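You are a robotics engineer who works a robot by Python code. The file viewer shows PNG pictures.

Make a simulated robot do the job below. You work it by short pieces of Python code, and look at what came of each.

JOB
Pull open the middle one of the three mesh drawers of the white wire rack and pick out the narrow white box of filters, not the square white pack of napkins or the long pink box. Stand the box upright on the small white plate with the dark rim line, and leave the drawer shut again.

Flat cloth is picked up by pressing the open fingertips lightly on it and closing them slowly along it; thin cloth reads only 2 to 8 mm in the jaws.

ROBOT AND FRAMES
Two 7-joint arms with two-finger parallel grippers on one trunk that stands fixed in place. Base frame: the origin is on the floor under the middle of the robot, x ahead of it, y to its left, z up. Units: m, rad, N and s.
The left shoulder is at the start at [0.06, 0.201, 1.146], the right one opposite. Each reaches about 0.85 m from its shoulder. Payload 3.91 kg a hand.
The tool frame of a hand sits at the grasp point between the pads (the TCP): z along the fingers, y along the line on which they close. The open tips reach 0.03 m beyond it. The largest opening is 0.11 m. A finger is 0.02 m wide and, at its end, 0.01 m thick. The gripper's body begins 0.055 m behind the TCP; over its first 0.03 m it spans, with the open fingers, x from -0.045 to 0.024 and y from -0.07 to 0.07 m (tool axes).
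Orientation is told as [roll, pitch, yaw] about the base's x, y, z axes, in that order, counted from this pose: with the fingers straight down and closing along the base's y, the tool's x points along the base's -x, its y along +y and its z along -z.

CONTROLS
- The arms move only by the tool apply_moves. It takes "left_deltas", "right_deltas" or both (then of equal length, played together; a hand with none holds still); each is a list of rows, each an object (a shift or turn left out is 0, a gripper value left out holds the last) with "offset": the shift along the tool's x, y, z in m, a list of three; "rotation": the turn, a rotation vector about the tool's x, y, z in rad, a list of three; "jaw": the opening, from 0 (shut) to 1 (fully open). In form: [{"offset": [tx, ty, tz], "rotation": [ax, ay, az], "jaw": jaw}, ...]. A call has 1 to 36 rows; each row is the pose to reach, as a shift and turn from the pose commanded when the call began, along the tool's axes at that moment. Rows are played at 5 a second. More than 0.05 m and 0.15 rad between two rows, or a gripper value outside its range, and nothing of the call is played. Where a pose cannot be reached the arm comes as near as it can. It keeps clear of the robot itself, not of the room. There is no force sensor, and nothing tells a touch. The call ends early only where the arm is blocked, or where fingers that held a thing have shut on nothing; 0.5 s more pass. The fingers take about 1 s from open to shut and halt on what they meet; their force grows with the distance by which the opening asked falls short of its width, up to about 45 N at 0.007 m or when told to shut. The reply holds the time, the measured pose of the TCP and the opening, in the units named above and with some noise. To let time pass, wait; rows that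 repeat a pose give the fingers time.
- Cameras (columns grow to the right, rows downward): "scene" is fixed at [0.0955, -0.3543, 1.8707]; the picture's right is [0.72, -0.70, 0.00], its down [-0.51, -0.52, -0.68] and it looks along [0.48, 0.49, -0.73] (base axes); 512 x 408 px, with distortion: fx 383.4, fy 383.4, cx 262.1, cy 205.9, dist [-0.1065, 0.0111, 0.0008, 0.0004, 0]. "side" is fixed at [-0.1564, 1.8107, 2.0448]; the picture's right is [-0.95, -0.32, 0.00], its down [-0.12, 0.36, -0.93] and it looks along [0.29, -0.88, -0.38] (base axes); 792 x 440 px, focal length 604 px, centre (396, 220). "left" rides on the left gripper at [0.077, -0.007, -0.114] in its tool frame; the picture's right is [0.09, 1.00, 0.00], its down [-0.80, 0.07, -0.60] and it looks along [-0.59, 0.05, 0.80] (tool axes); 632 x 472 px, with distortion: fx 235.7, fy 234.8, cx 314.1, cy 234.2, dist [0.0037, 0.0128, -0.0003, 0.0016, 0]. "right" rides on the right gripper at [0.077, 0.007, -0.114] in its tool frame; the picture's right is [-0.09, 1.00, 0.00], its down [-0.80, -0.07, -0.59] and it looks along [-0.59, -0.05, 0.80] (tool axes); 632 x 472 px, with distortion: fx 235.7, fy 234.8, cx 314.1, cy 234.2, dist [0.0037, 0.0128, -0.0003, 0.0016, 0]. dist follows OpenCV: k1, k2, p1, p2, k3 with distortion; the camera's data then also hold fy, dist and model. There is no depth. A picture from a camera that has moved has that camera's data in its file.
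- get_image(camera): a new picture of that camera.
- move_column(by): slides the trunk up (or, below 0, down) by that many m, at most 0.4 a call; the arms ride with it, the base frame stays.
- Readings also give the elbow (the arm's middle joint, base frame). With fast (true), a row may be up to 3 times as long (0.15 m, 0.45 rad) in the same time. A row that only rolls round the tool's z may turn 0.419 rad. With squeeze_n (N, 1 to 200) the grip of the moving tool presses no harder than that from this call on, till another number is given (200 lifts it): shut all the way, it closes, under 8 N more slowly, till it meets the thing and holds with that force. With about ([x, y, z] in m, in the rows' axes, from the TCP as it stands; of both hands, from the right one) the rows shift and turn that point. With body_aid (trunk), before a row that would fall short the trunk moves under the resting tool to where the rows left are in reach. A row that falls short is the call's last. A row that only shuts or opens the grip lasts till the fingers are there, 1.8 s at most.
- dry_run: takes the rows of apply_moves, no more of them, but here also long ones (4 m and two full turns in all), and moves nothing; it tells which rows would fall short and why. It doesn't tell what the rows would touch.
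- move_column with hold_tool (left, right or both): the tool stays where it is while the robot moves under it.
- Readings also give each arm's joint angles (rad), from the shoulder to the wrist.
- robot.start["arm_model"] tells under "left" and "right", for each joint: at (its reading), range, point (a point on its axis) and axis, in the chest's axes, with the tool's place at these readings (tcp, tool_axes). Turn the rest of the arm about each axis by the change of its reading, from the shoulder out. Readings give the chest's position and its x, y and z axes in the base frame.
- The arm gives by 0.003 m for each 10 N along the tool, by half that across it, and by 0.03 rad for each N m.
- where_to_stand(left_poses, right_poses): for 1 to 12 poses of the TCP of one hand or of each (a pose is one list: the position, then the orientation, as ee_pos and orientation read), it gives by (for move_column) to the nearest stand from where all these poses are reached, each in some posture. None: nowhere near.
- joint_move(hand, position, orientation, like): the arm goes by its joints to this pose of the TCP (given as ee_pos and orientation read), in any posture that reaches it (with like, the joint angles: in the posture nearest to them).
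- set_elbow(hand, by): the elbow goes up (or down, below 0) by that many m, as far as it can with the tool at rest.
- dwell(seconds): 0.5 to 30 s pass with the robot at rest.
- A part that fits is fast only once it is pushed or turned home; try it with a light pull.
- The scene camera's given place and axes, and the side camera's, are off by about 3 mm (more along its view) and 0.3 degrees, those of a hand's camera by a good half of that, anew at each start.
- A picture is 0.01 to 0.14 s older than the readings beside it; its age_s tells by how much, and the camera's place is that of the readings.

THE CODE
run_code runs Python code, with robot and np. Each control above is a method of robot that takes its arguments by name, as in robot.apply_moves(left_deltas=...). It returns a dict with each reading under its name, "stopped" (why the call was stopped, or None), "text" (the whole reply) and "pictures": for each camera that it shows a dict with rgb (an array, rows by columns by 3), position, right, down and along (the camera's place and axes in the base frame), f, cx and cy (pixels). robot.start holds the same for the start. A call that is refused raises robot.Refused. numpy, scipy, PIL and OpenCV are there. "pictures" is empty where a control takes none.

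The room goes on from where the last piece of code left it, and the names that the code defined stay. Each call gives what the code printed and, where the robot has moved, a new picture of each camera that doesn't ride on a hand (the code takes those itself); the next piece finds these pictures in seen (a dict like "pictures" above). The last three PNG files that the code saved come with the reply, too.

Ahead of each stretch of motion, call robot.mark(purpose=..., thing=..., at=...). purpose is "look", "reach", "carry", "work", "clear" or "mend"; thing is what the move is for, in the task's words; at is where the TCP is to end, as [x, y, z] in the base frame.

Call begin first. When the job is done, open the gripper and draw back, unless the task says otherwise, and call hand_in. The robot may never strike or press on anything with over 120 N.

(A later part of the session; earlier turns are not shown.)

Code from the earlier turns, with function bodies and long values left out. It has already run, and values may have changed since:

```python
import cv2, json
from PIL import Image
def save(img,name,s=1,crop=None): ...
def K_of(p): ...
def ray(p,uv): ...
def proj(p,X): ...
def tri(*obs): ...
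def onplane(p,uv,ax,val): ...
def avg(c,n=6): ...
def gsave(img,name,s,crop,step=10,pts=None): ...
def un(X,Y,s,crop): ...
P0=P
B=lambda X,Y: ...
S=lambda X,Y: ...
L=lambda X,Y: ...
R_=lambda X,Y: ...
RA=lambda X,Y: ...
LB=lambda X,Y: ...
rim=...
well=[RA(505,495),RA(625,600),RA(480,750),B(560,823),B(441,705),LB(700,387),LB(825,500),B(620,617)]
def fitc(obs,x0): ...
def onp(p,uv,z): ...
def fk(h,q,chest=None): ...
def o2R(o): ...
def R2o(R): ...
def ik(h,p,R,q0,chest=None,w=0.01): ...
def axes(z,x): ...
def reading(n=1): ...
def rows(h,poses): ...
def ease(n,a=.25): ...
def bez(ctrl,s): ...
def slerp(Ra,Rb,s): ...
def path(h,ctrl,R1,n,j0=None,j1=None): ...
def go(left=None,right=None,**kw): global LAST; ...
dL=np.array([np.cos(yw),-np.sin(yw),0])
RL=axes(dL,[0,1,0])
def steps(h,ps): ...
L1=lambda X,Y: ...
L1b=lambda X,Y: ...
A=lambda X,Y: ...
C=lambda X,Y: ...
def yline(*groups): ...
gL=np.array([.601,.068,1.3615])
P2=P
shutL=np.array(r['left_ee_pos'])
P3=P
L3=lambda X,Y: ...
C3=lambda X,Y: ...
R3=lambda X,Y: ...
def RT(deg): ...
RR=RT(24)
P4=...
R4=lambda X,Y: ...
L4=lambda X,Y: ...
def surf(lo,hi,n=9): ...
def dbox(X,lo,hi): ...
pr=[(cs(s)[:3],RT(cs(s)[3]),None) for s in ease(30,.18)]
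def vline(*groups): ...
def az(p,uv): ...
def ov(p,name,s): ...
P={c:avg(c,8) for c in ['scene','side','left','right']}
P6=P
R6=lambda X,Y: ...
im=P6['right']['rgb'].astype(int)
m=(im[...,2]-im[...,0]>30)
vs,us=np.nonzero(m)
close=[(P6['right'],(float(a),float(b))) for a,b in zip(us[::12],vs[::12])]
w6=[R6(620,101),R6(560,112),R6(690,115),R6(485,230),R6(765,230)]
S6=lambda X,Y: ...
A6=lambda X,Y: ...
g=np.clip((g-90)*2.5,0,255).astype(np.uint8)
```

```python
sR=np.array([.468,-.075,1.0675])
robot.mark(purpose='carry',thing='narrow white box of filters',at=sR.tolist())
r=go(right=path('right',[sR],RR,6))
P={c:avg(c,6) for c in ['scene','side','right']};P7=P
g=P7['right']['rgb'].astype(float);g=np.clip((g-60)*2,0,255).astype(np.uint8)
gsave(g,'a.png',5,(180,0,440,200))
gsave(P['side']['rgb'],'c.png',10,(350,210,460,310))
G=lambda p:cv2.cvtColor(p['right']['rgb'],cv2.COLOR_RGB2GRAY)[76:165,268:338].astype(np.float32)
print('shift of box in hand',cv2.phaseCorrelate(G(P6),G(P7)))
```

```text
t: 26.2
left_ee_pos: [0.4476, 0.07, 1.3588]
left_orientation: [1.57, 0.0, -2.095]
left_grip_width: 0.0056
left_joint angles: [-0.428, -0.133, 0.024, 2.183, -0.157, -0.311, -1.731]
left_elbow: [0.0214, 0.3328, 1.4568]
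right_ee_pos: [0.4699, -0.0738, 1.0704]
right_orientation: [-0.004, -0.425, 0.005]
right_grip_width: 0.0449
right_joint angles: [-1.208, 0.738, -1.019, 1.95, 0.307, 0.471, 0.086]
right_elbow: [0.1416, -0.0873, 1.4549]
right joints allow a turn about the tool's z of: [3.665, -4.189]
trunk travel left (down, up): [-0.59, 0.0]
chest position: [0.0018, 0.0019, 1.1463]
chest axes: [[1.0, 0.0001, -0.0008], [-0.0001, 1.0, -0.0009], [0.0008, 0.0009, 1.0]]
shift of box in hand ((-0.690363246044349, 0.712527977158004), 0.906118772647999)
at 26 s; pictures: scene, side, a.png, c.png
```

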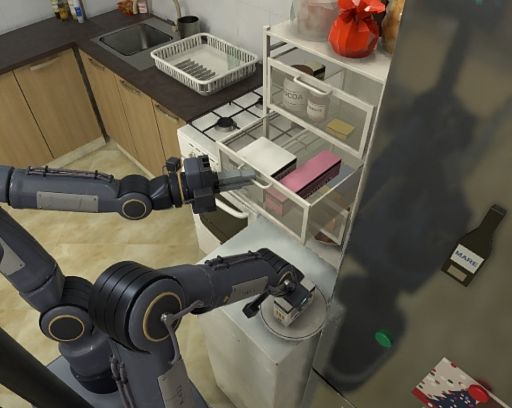

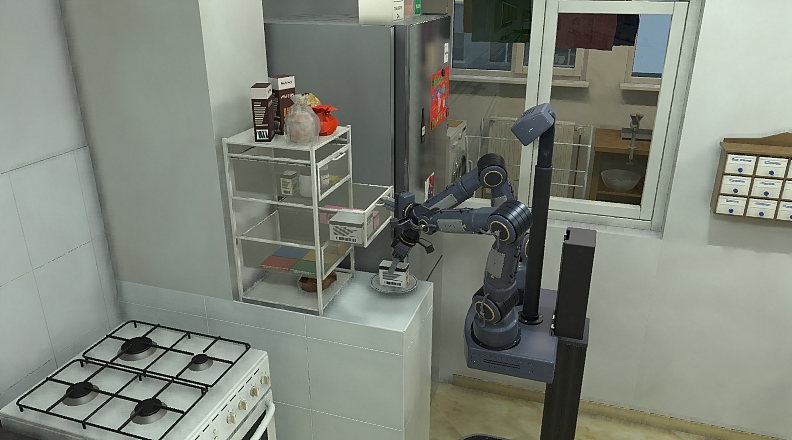

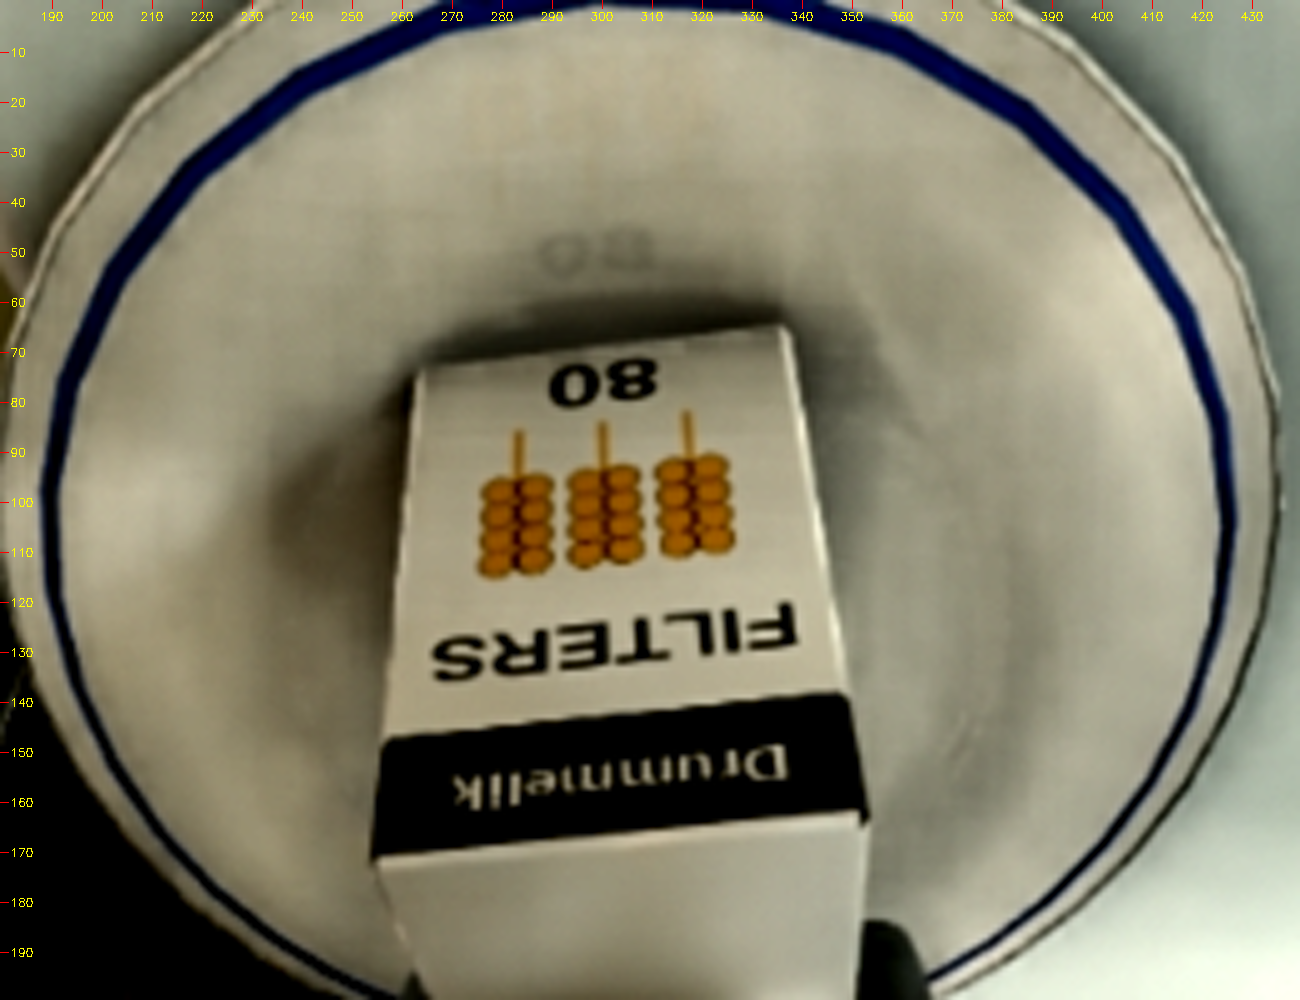

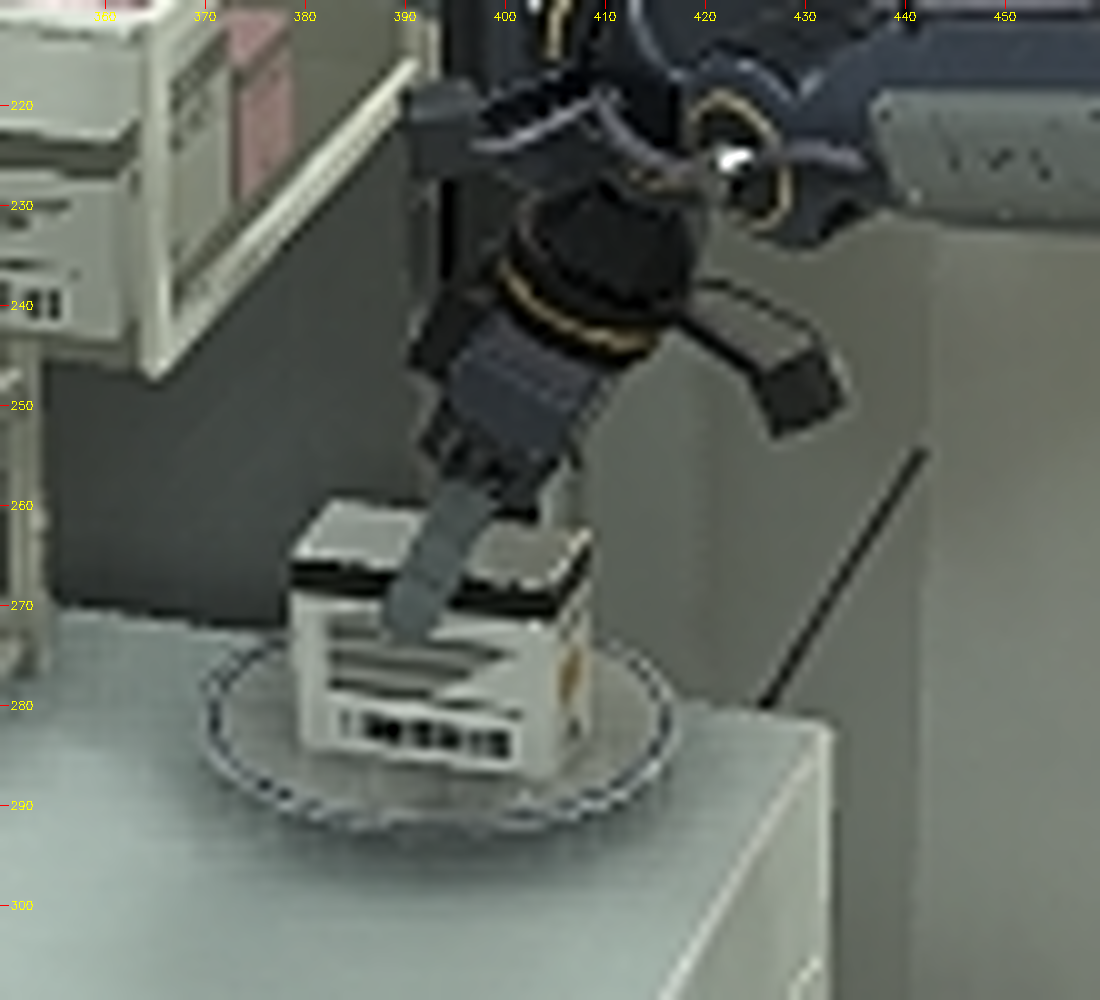

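```python
bR=np.array([.375,-.085,1.18])
robot.mark(purpose='clear',thing='narrow white box of filters',at=bR.tolist())
pr=[(sR,RR,.65)]+[(p,R,.65) for p,R,_ in path('right',[sR-.08*RR[:,2],bR],RR,9)]
r=go(right=pr)
P={c:avg(c,6) for c in ['scene','side','right']};P8=P
gsave(P['right']['rgb'],'b.png',2,(0,0,632,472),20)
gsave(P['side']['rgb'],'c.png',10,(350,210,460,310))
```

```text
t: 29.4
left_ee_pos: [0.4479, 0.0699, 1.3588]
left_orientation: [1.57, 0.0, -2.095]
left_grip_width: 0.0056
left_joint angles: [-0.428, -0.131, 0.023, 2.182, -0.157, -0.312, -1.733]
left_elbow: [0.0208, 0.3345, 1.4511]
right_ee_pos: [0.3762, -0.0868, 1.1798]
right_orientation: [-0.002, -0.417, -0.002]
right_grip_width: 0.0715
right_joint angles: [-1.895, 0.539, -1.571, 2.044, 0.103, 0.81, 0.271]
right_elbow: [0.005, -0.1453, 1.4747]
right joints allow a turn about the tool's z of: [0.698, -3.84]
trunk travel left (down, up): [-0.59, 0.0]
chest position: [0.0016, 0.0016, 1.1466]
chest axes: [[1.0, 0.0, -0.0007], [0.0, 1.0, -0.0007], [0.0007, 0.0007, 1.0]]
at 29 s; pictures: scene, side, b.png, c.png
```

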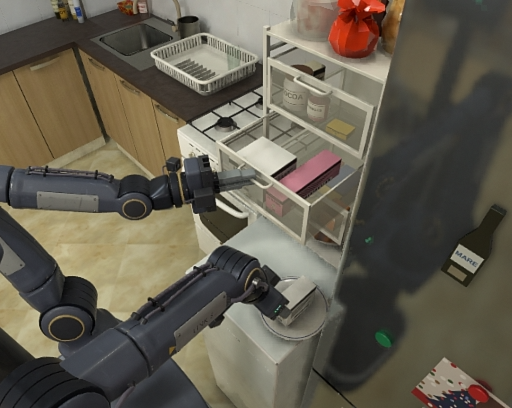

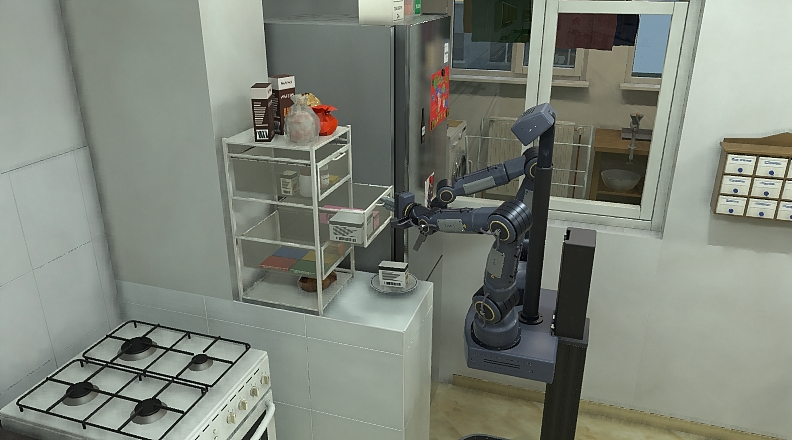

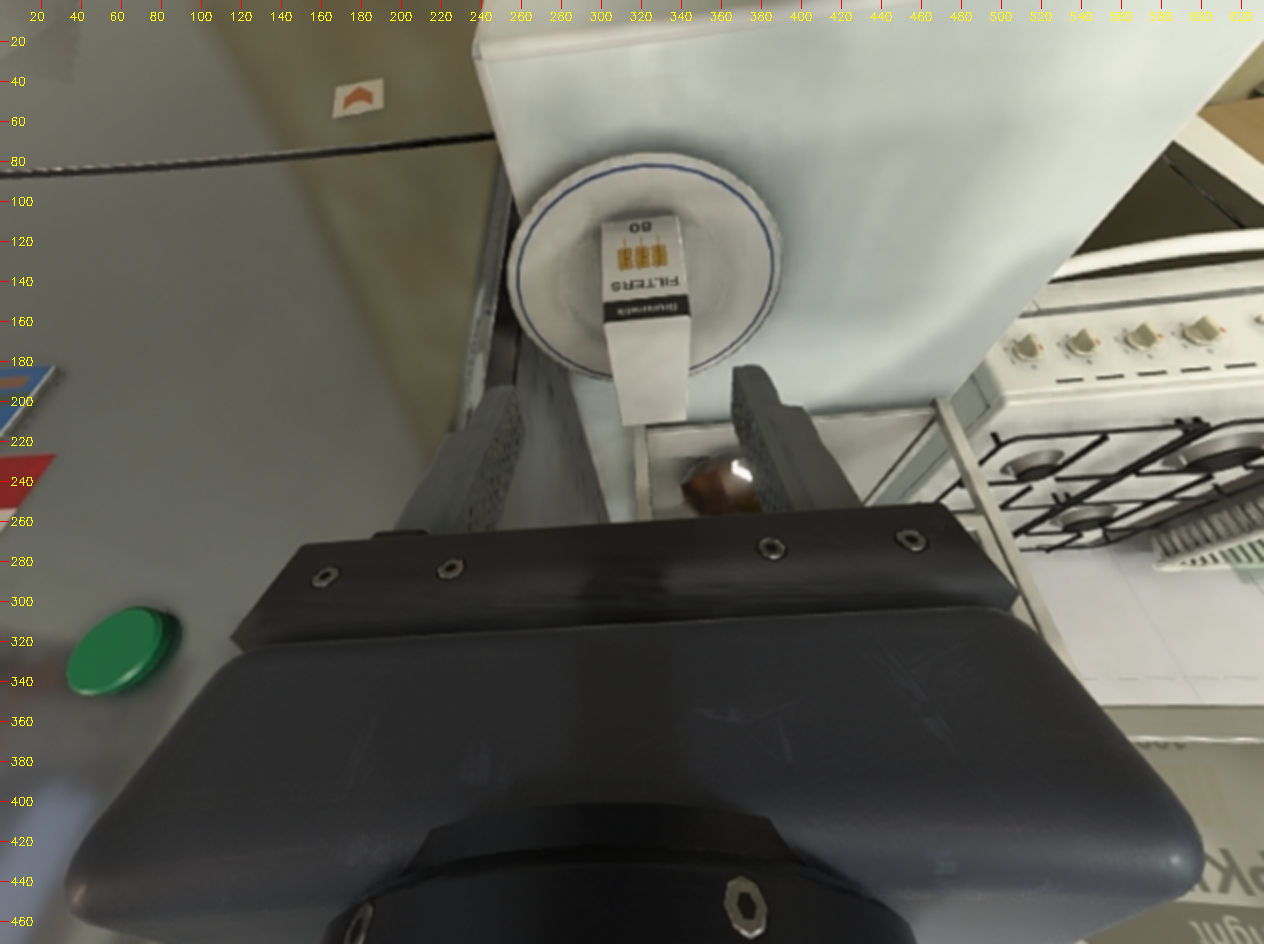

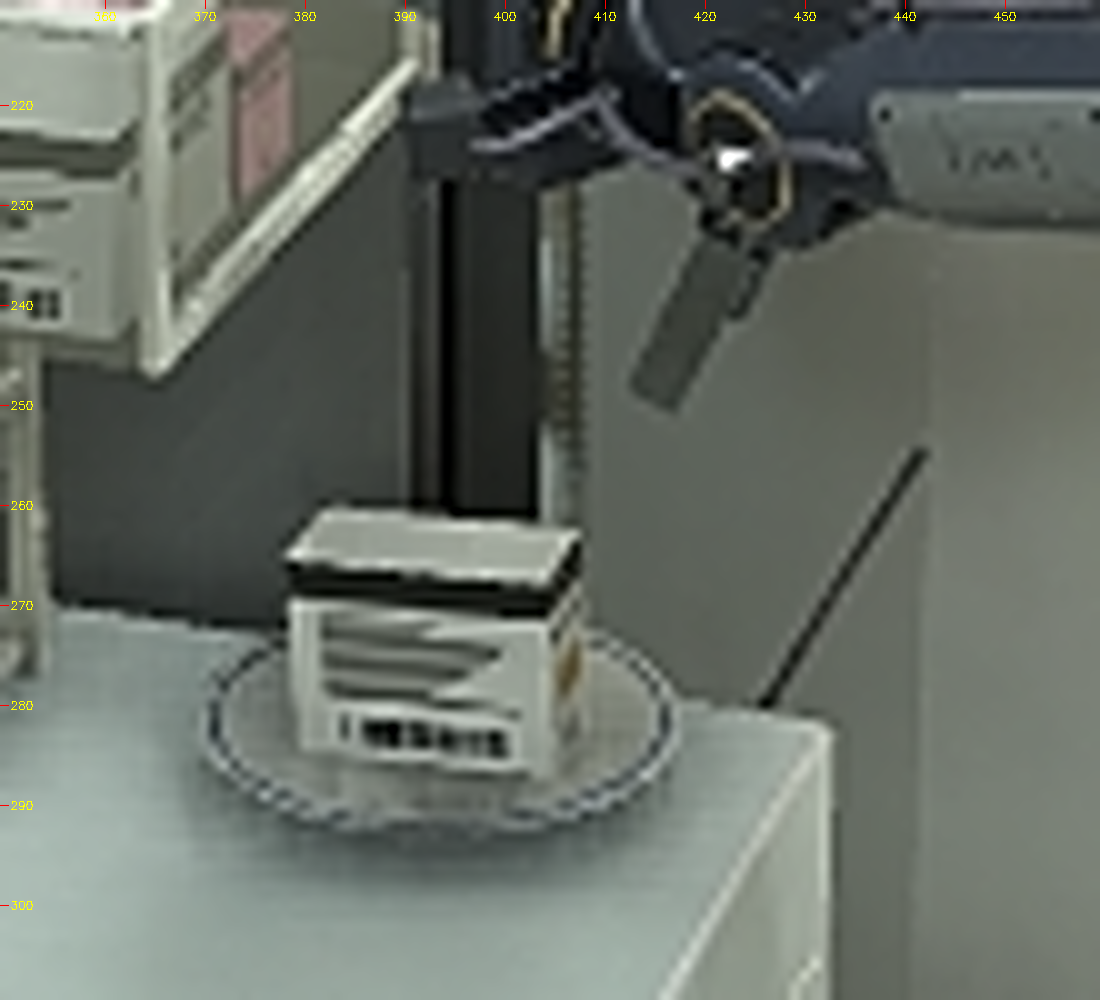

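```python
cL=gL+[.0025,0,0]
robot.mark(purpose='work',thing='middle drawer',at=cL.tolist())
r=go(left=path('left',[cL],RL,13))
print('vs shut',np.array(r['left_ee_pos'])-shutL)
P={c:avg(c,6) for c in ['scene','side','left']};P9=P
Image.fromarray(np.vstack([cv2.resize(p['left']['rgb'][:280],None,fx=2,fy=2) for p in (P2,P9)])).save('a.png')
gsave(P['scene']['rgb'],'c.png',5,(220,30,420,270))
for nm,sl in (('top handle',np.s_[160:255,450:600]),('bottom handle',np.s_[110:230,10:120]),('own',np.s_[20:140,180:260])):
    G=lambda p:cv2.cvtColor(p['left']['rgb'],cv2.COLOR_RGB2GRAY)[sl].astype(np.float32)
    print(nm,cv2.phaseCorrelate(G(P2),G(P9)))
```

```text
t: 32.3
left_ee_pos: [0.6019, 0.0702, 1.3598]
left_orientation: [1.569, -0.002, -2.102]
left_grip_width: 0.0056
left_joint angles: [-0.281, 0.288, -0.014, 1.721, -0.745, -0.346, -1.197]
left_elbow: [0.1544, 0.2886, 1.4608]
right_ee_pos: [0.3744, -0.0844, 1.1793]
right_orientation: [-0.002, -0.417, -0.002]
right_grip_width: 0.0715
right_joint angles: [-1.89, 0.541, -1.566, 2.044, 0.105, 0.81, 0.272]
right_elbow: [0.0046, -0.1431, 1.4718]
left joints allow a turn about the tool's z of: [2.793, -6.283]
trunk travel left (down, up): [-0.59, 0.0]
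chest position: [0.0013, 0.0016, 1.1466]
chest axes: [[1.0, 0.0, -0.0005], [0.0, 1.0, -0.0006], [0.0005, 0.0006, 1.0]]
vs shut [-2.e-04  1.e-04  1.e-04]
top handle ((0.3847093830658821, -0.06548222533955794), 0.9189507632785373)
bottom handle ((-0.006433953384828328, -0.12151096571437847), 0.9353094273805618)
own ((-0.40608612595836036, 0.10329919772480167), 0.9976177000999451)
at 32 s; pictures: scene, side, a.png, c.png
```

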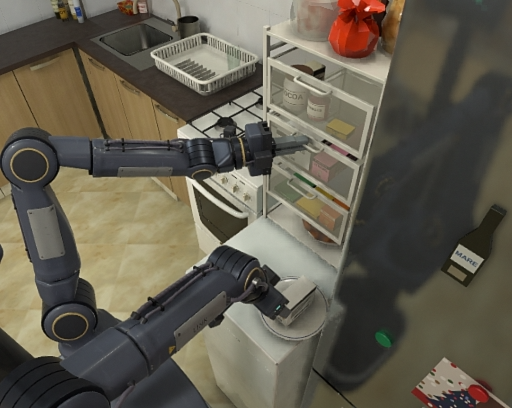

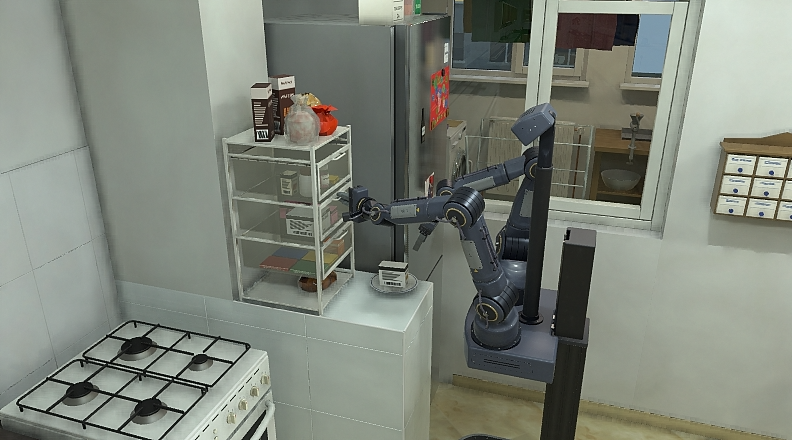

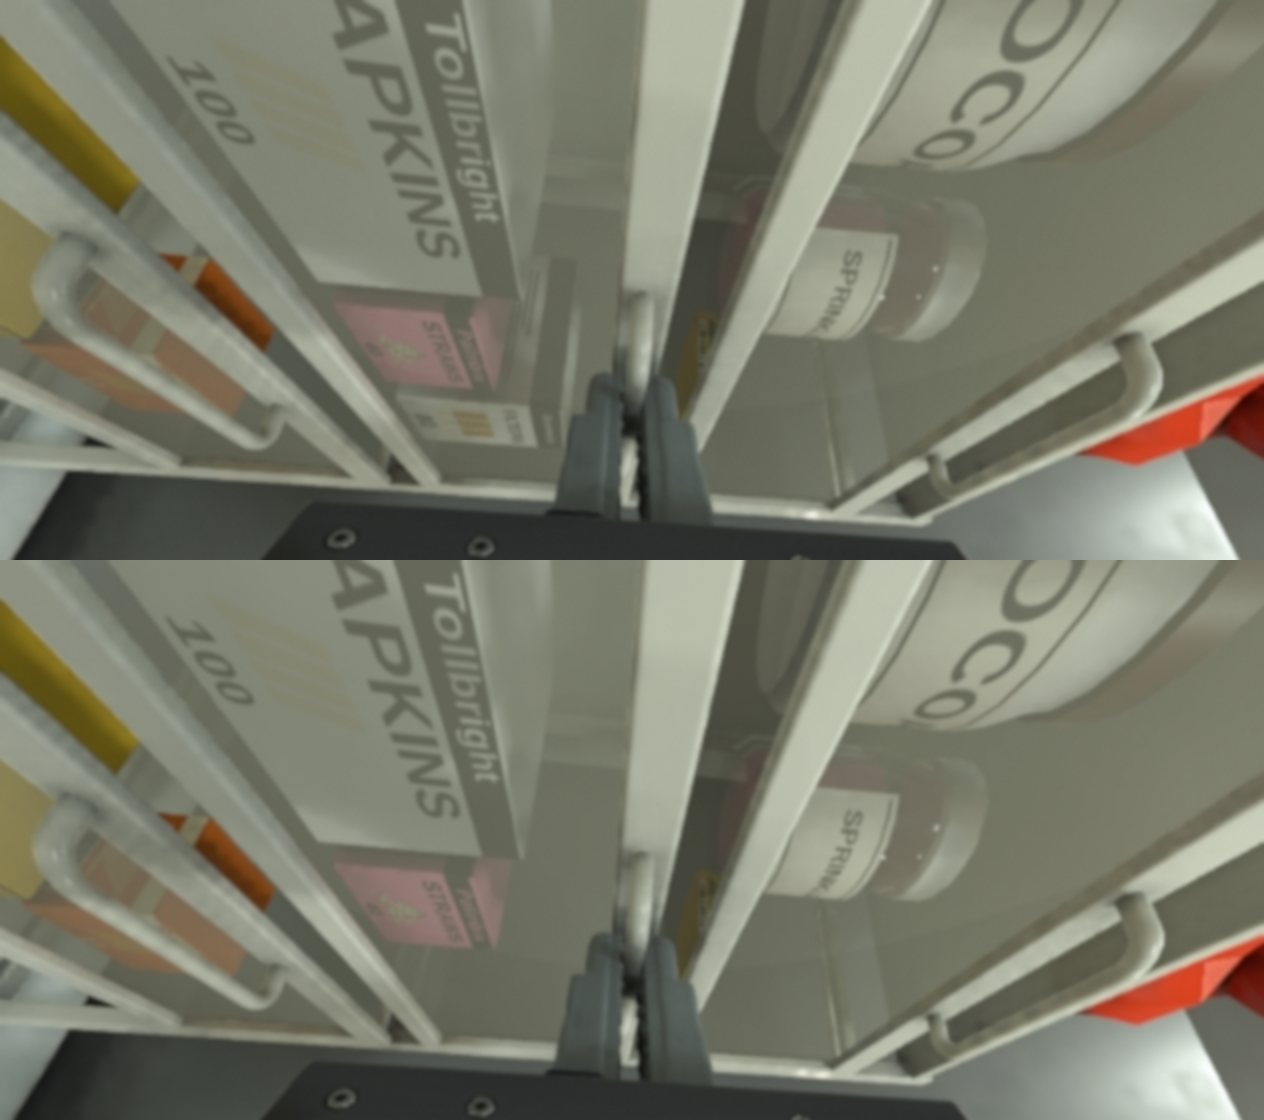

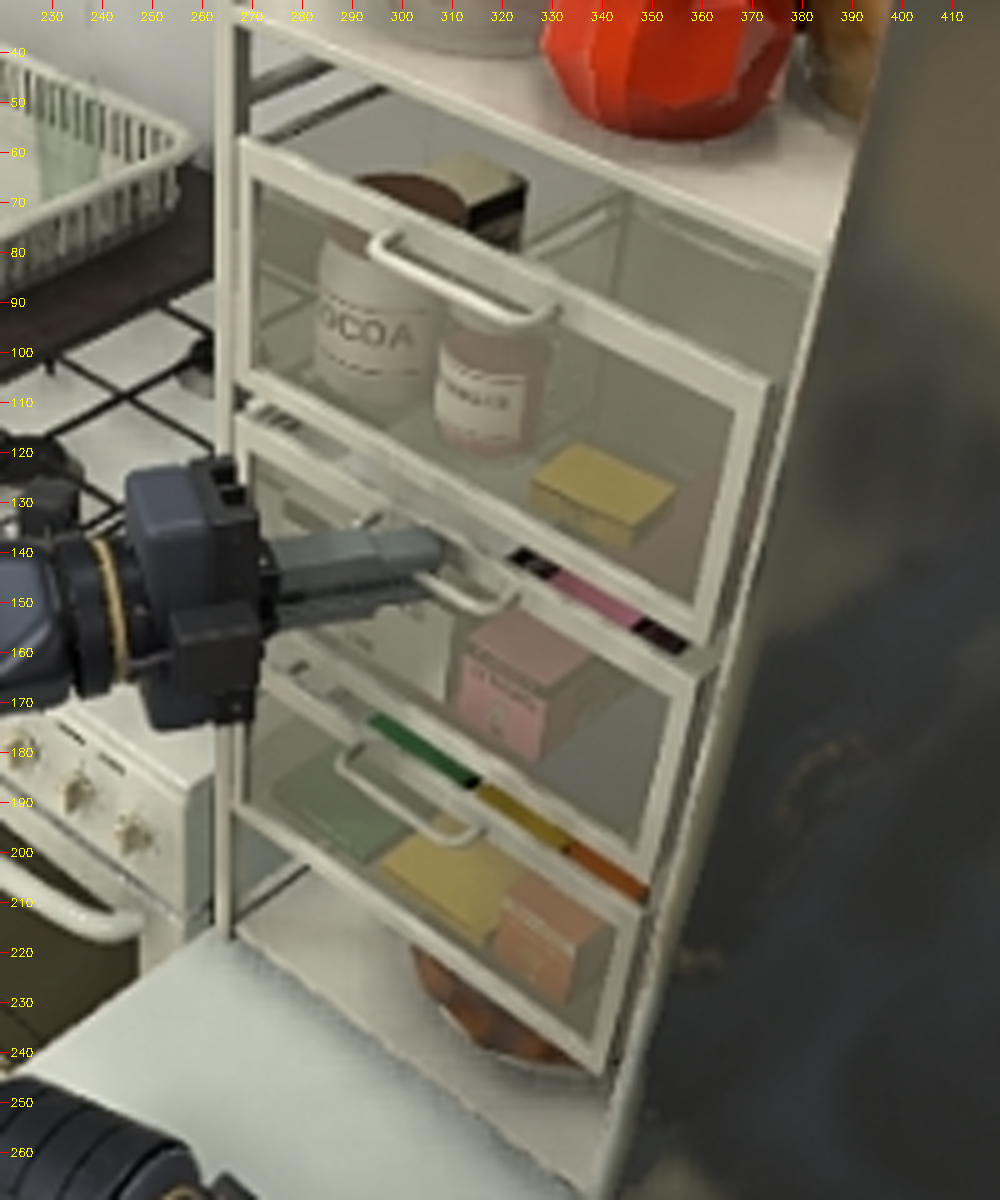

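```python
bL=cL-.14*dL
robot.mark(purpose='clear',thing='handle of the middle drawer',at=bL.tolist())
r=go(left=[(cL,RL,.35)]+path('left',[bL],RL,8,.35,.65))
P={c:avg(c,6) for c in ['scene','side','right']}
gsave(P['scene']['rgb'],'a.png',3,(180,0,440,380),20)
Image.fromarray(np.hstack([cv2.resize(p['side']['rgb'][60:340,210:450],None,fx=3,fy=3,interpolation=cv2.INTER_CUBIC) for p in (P0,P)])).save('c.png')
```

```text
t: 34.9
left_ee_pos: [0.4826, 0.1384, 1.3599]
left_orientation: [1.572, 0.001, -2.094]
left_grip_width: 0.0701
left_joint angles: [-0.202, -0.119, -0.051, 2.089, -1.028, -0.4, -0.955]
left_elbow: [0.0205, 0.3209, 1.4591]
right_ee_pos: [0.3747, -0.0844, 1.1792]
right_orientation: [-0.002, -0.417, -0.002]
right_grip_width: 0.0715
right_joint angles: [-1.89, 0.541, -1.566, 2.042, 0.105, 0.81, 0.272]
right_elbow: [0.0046, -0.1431, 1.4718]
left joints allow a turn about the tool's z of: [2.094, -6.283]
trunk travel left (down, up): [-0.59, 0.0]
chest position: [0.0016, 0.0016, 1.1466]
chest axes: [[1.0, 0.0, -0.0007], [0.0, 1.0, -0.0006], [0.0007, 0.0006, 1.0]]
at 35 s; pictures: scene, side, a.png, c.png
```

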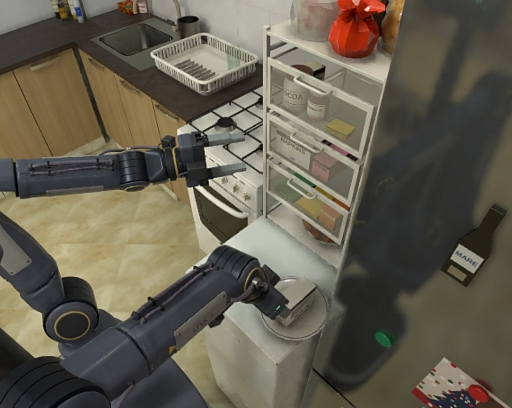

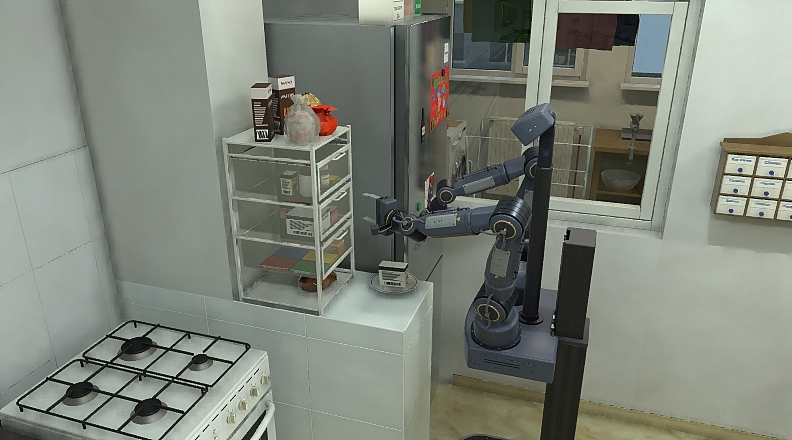

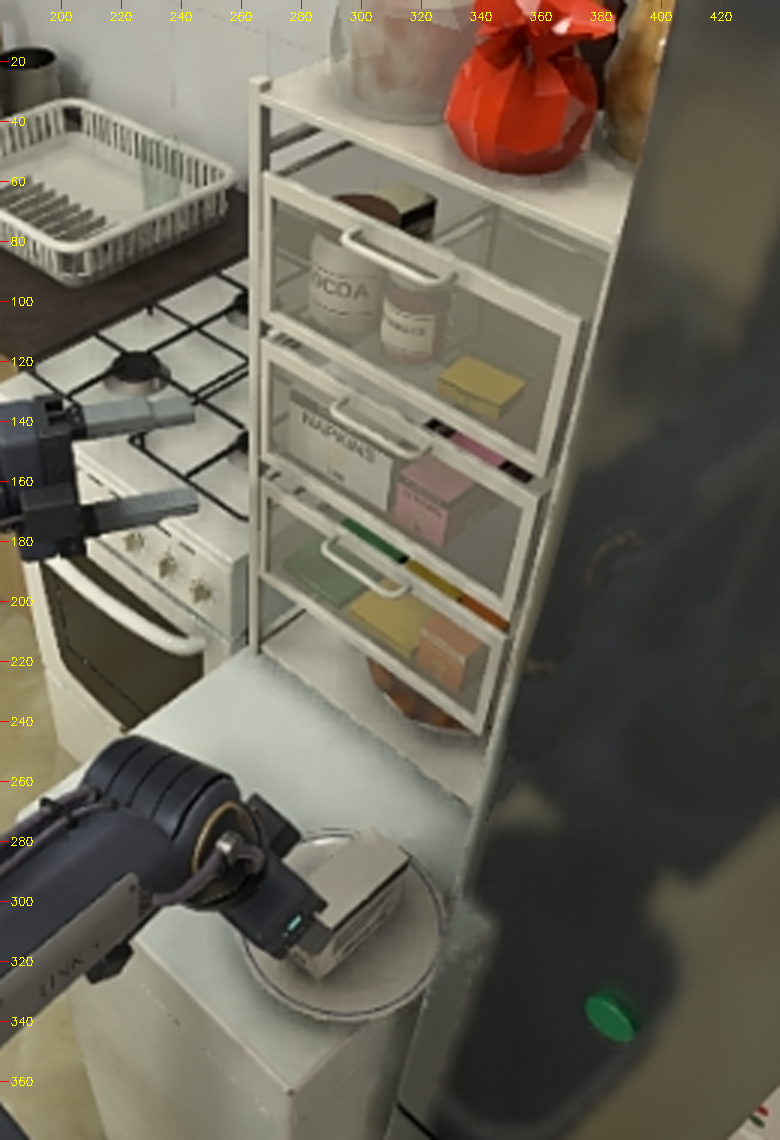

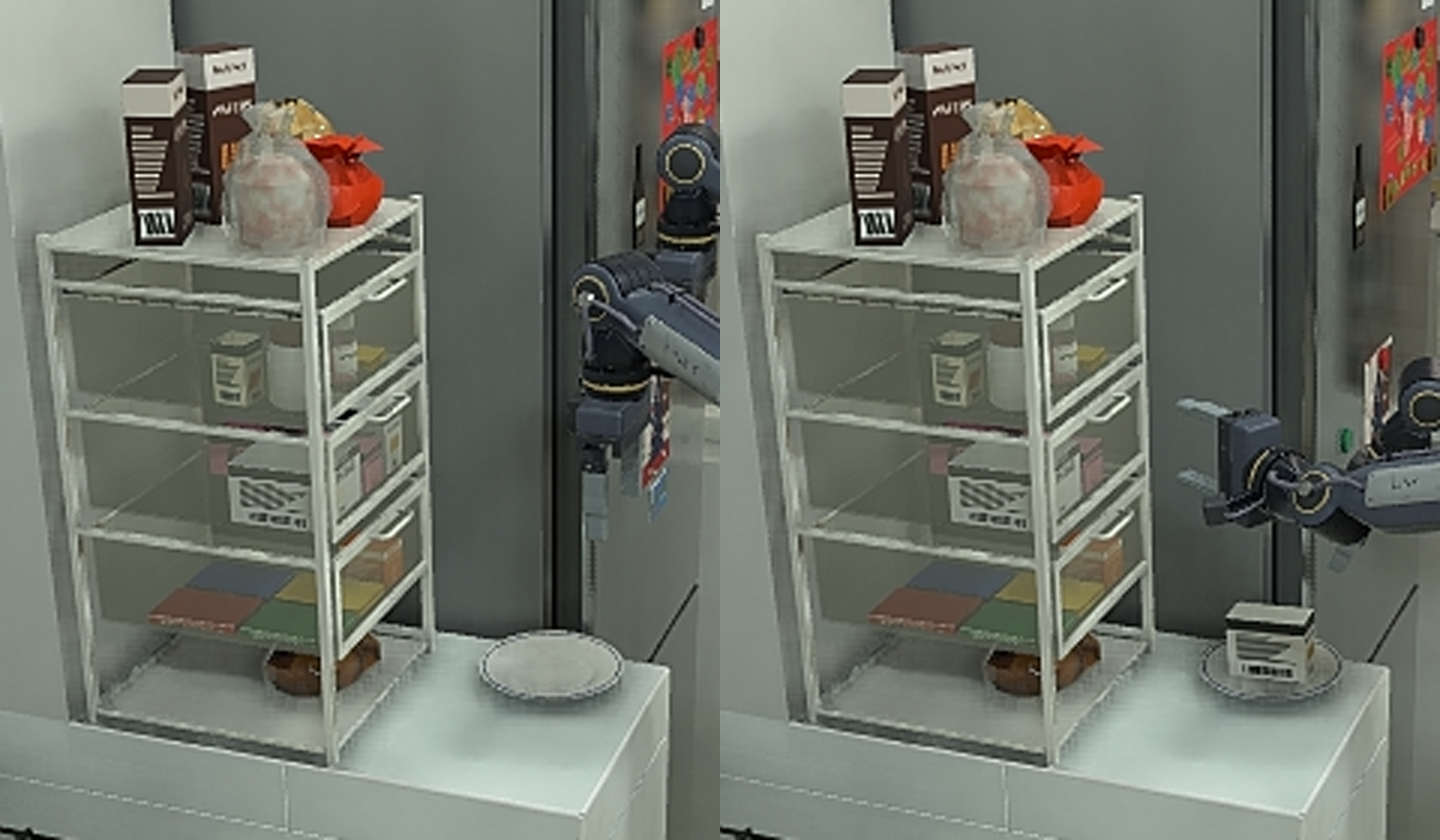

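Request:
hand_in()

```text
Handed in.
```

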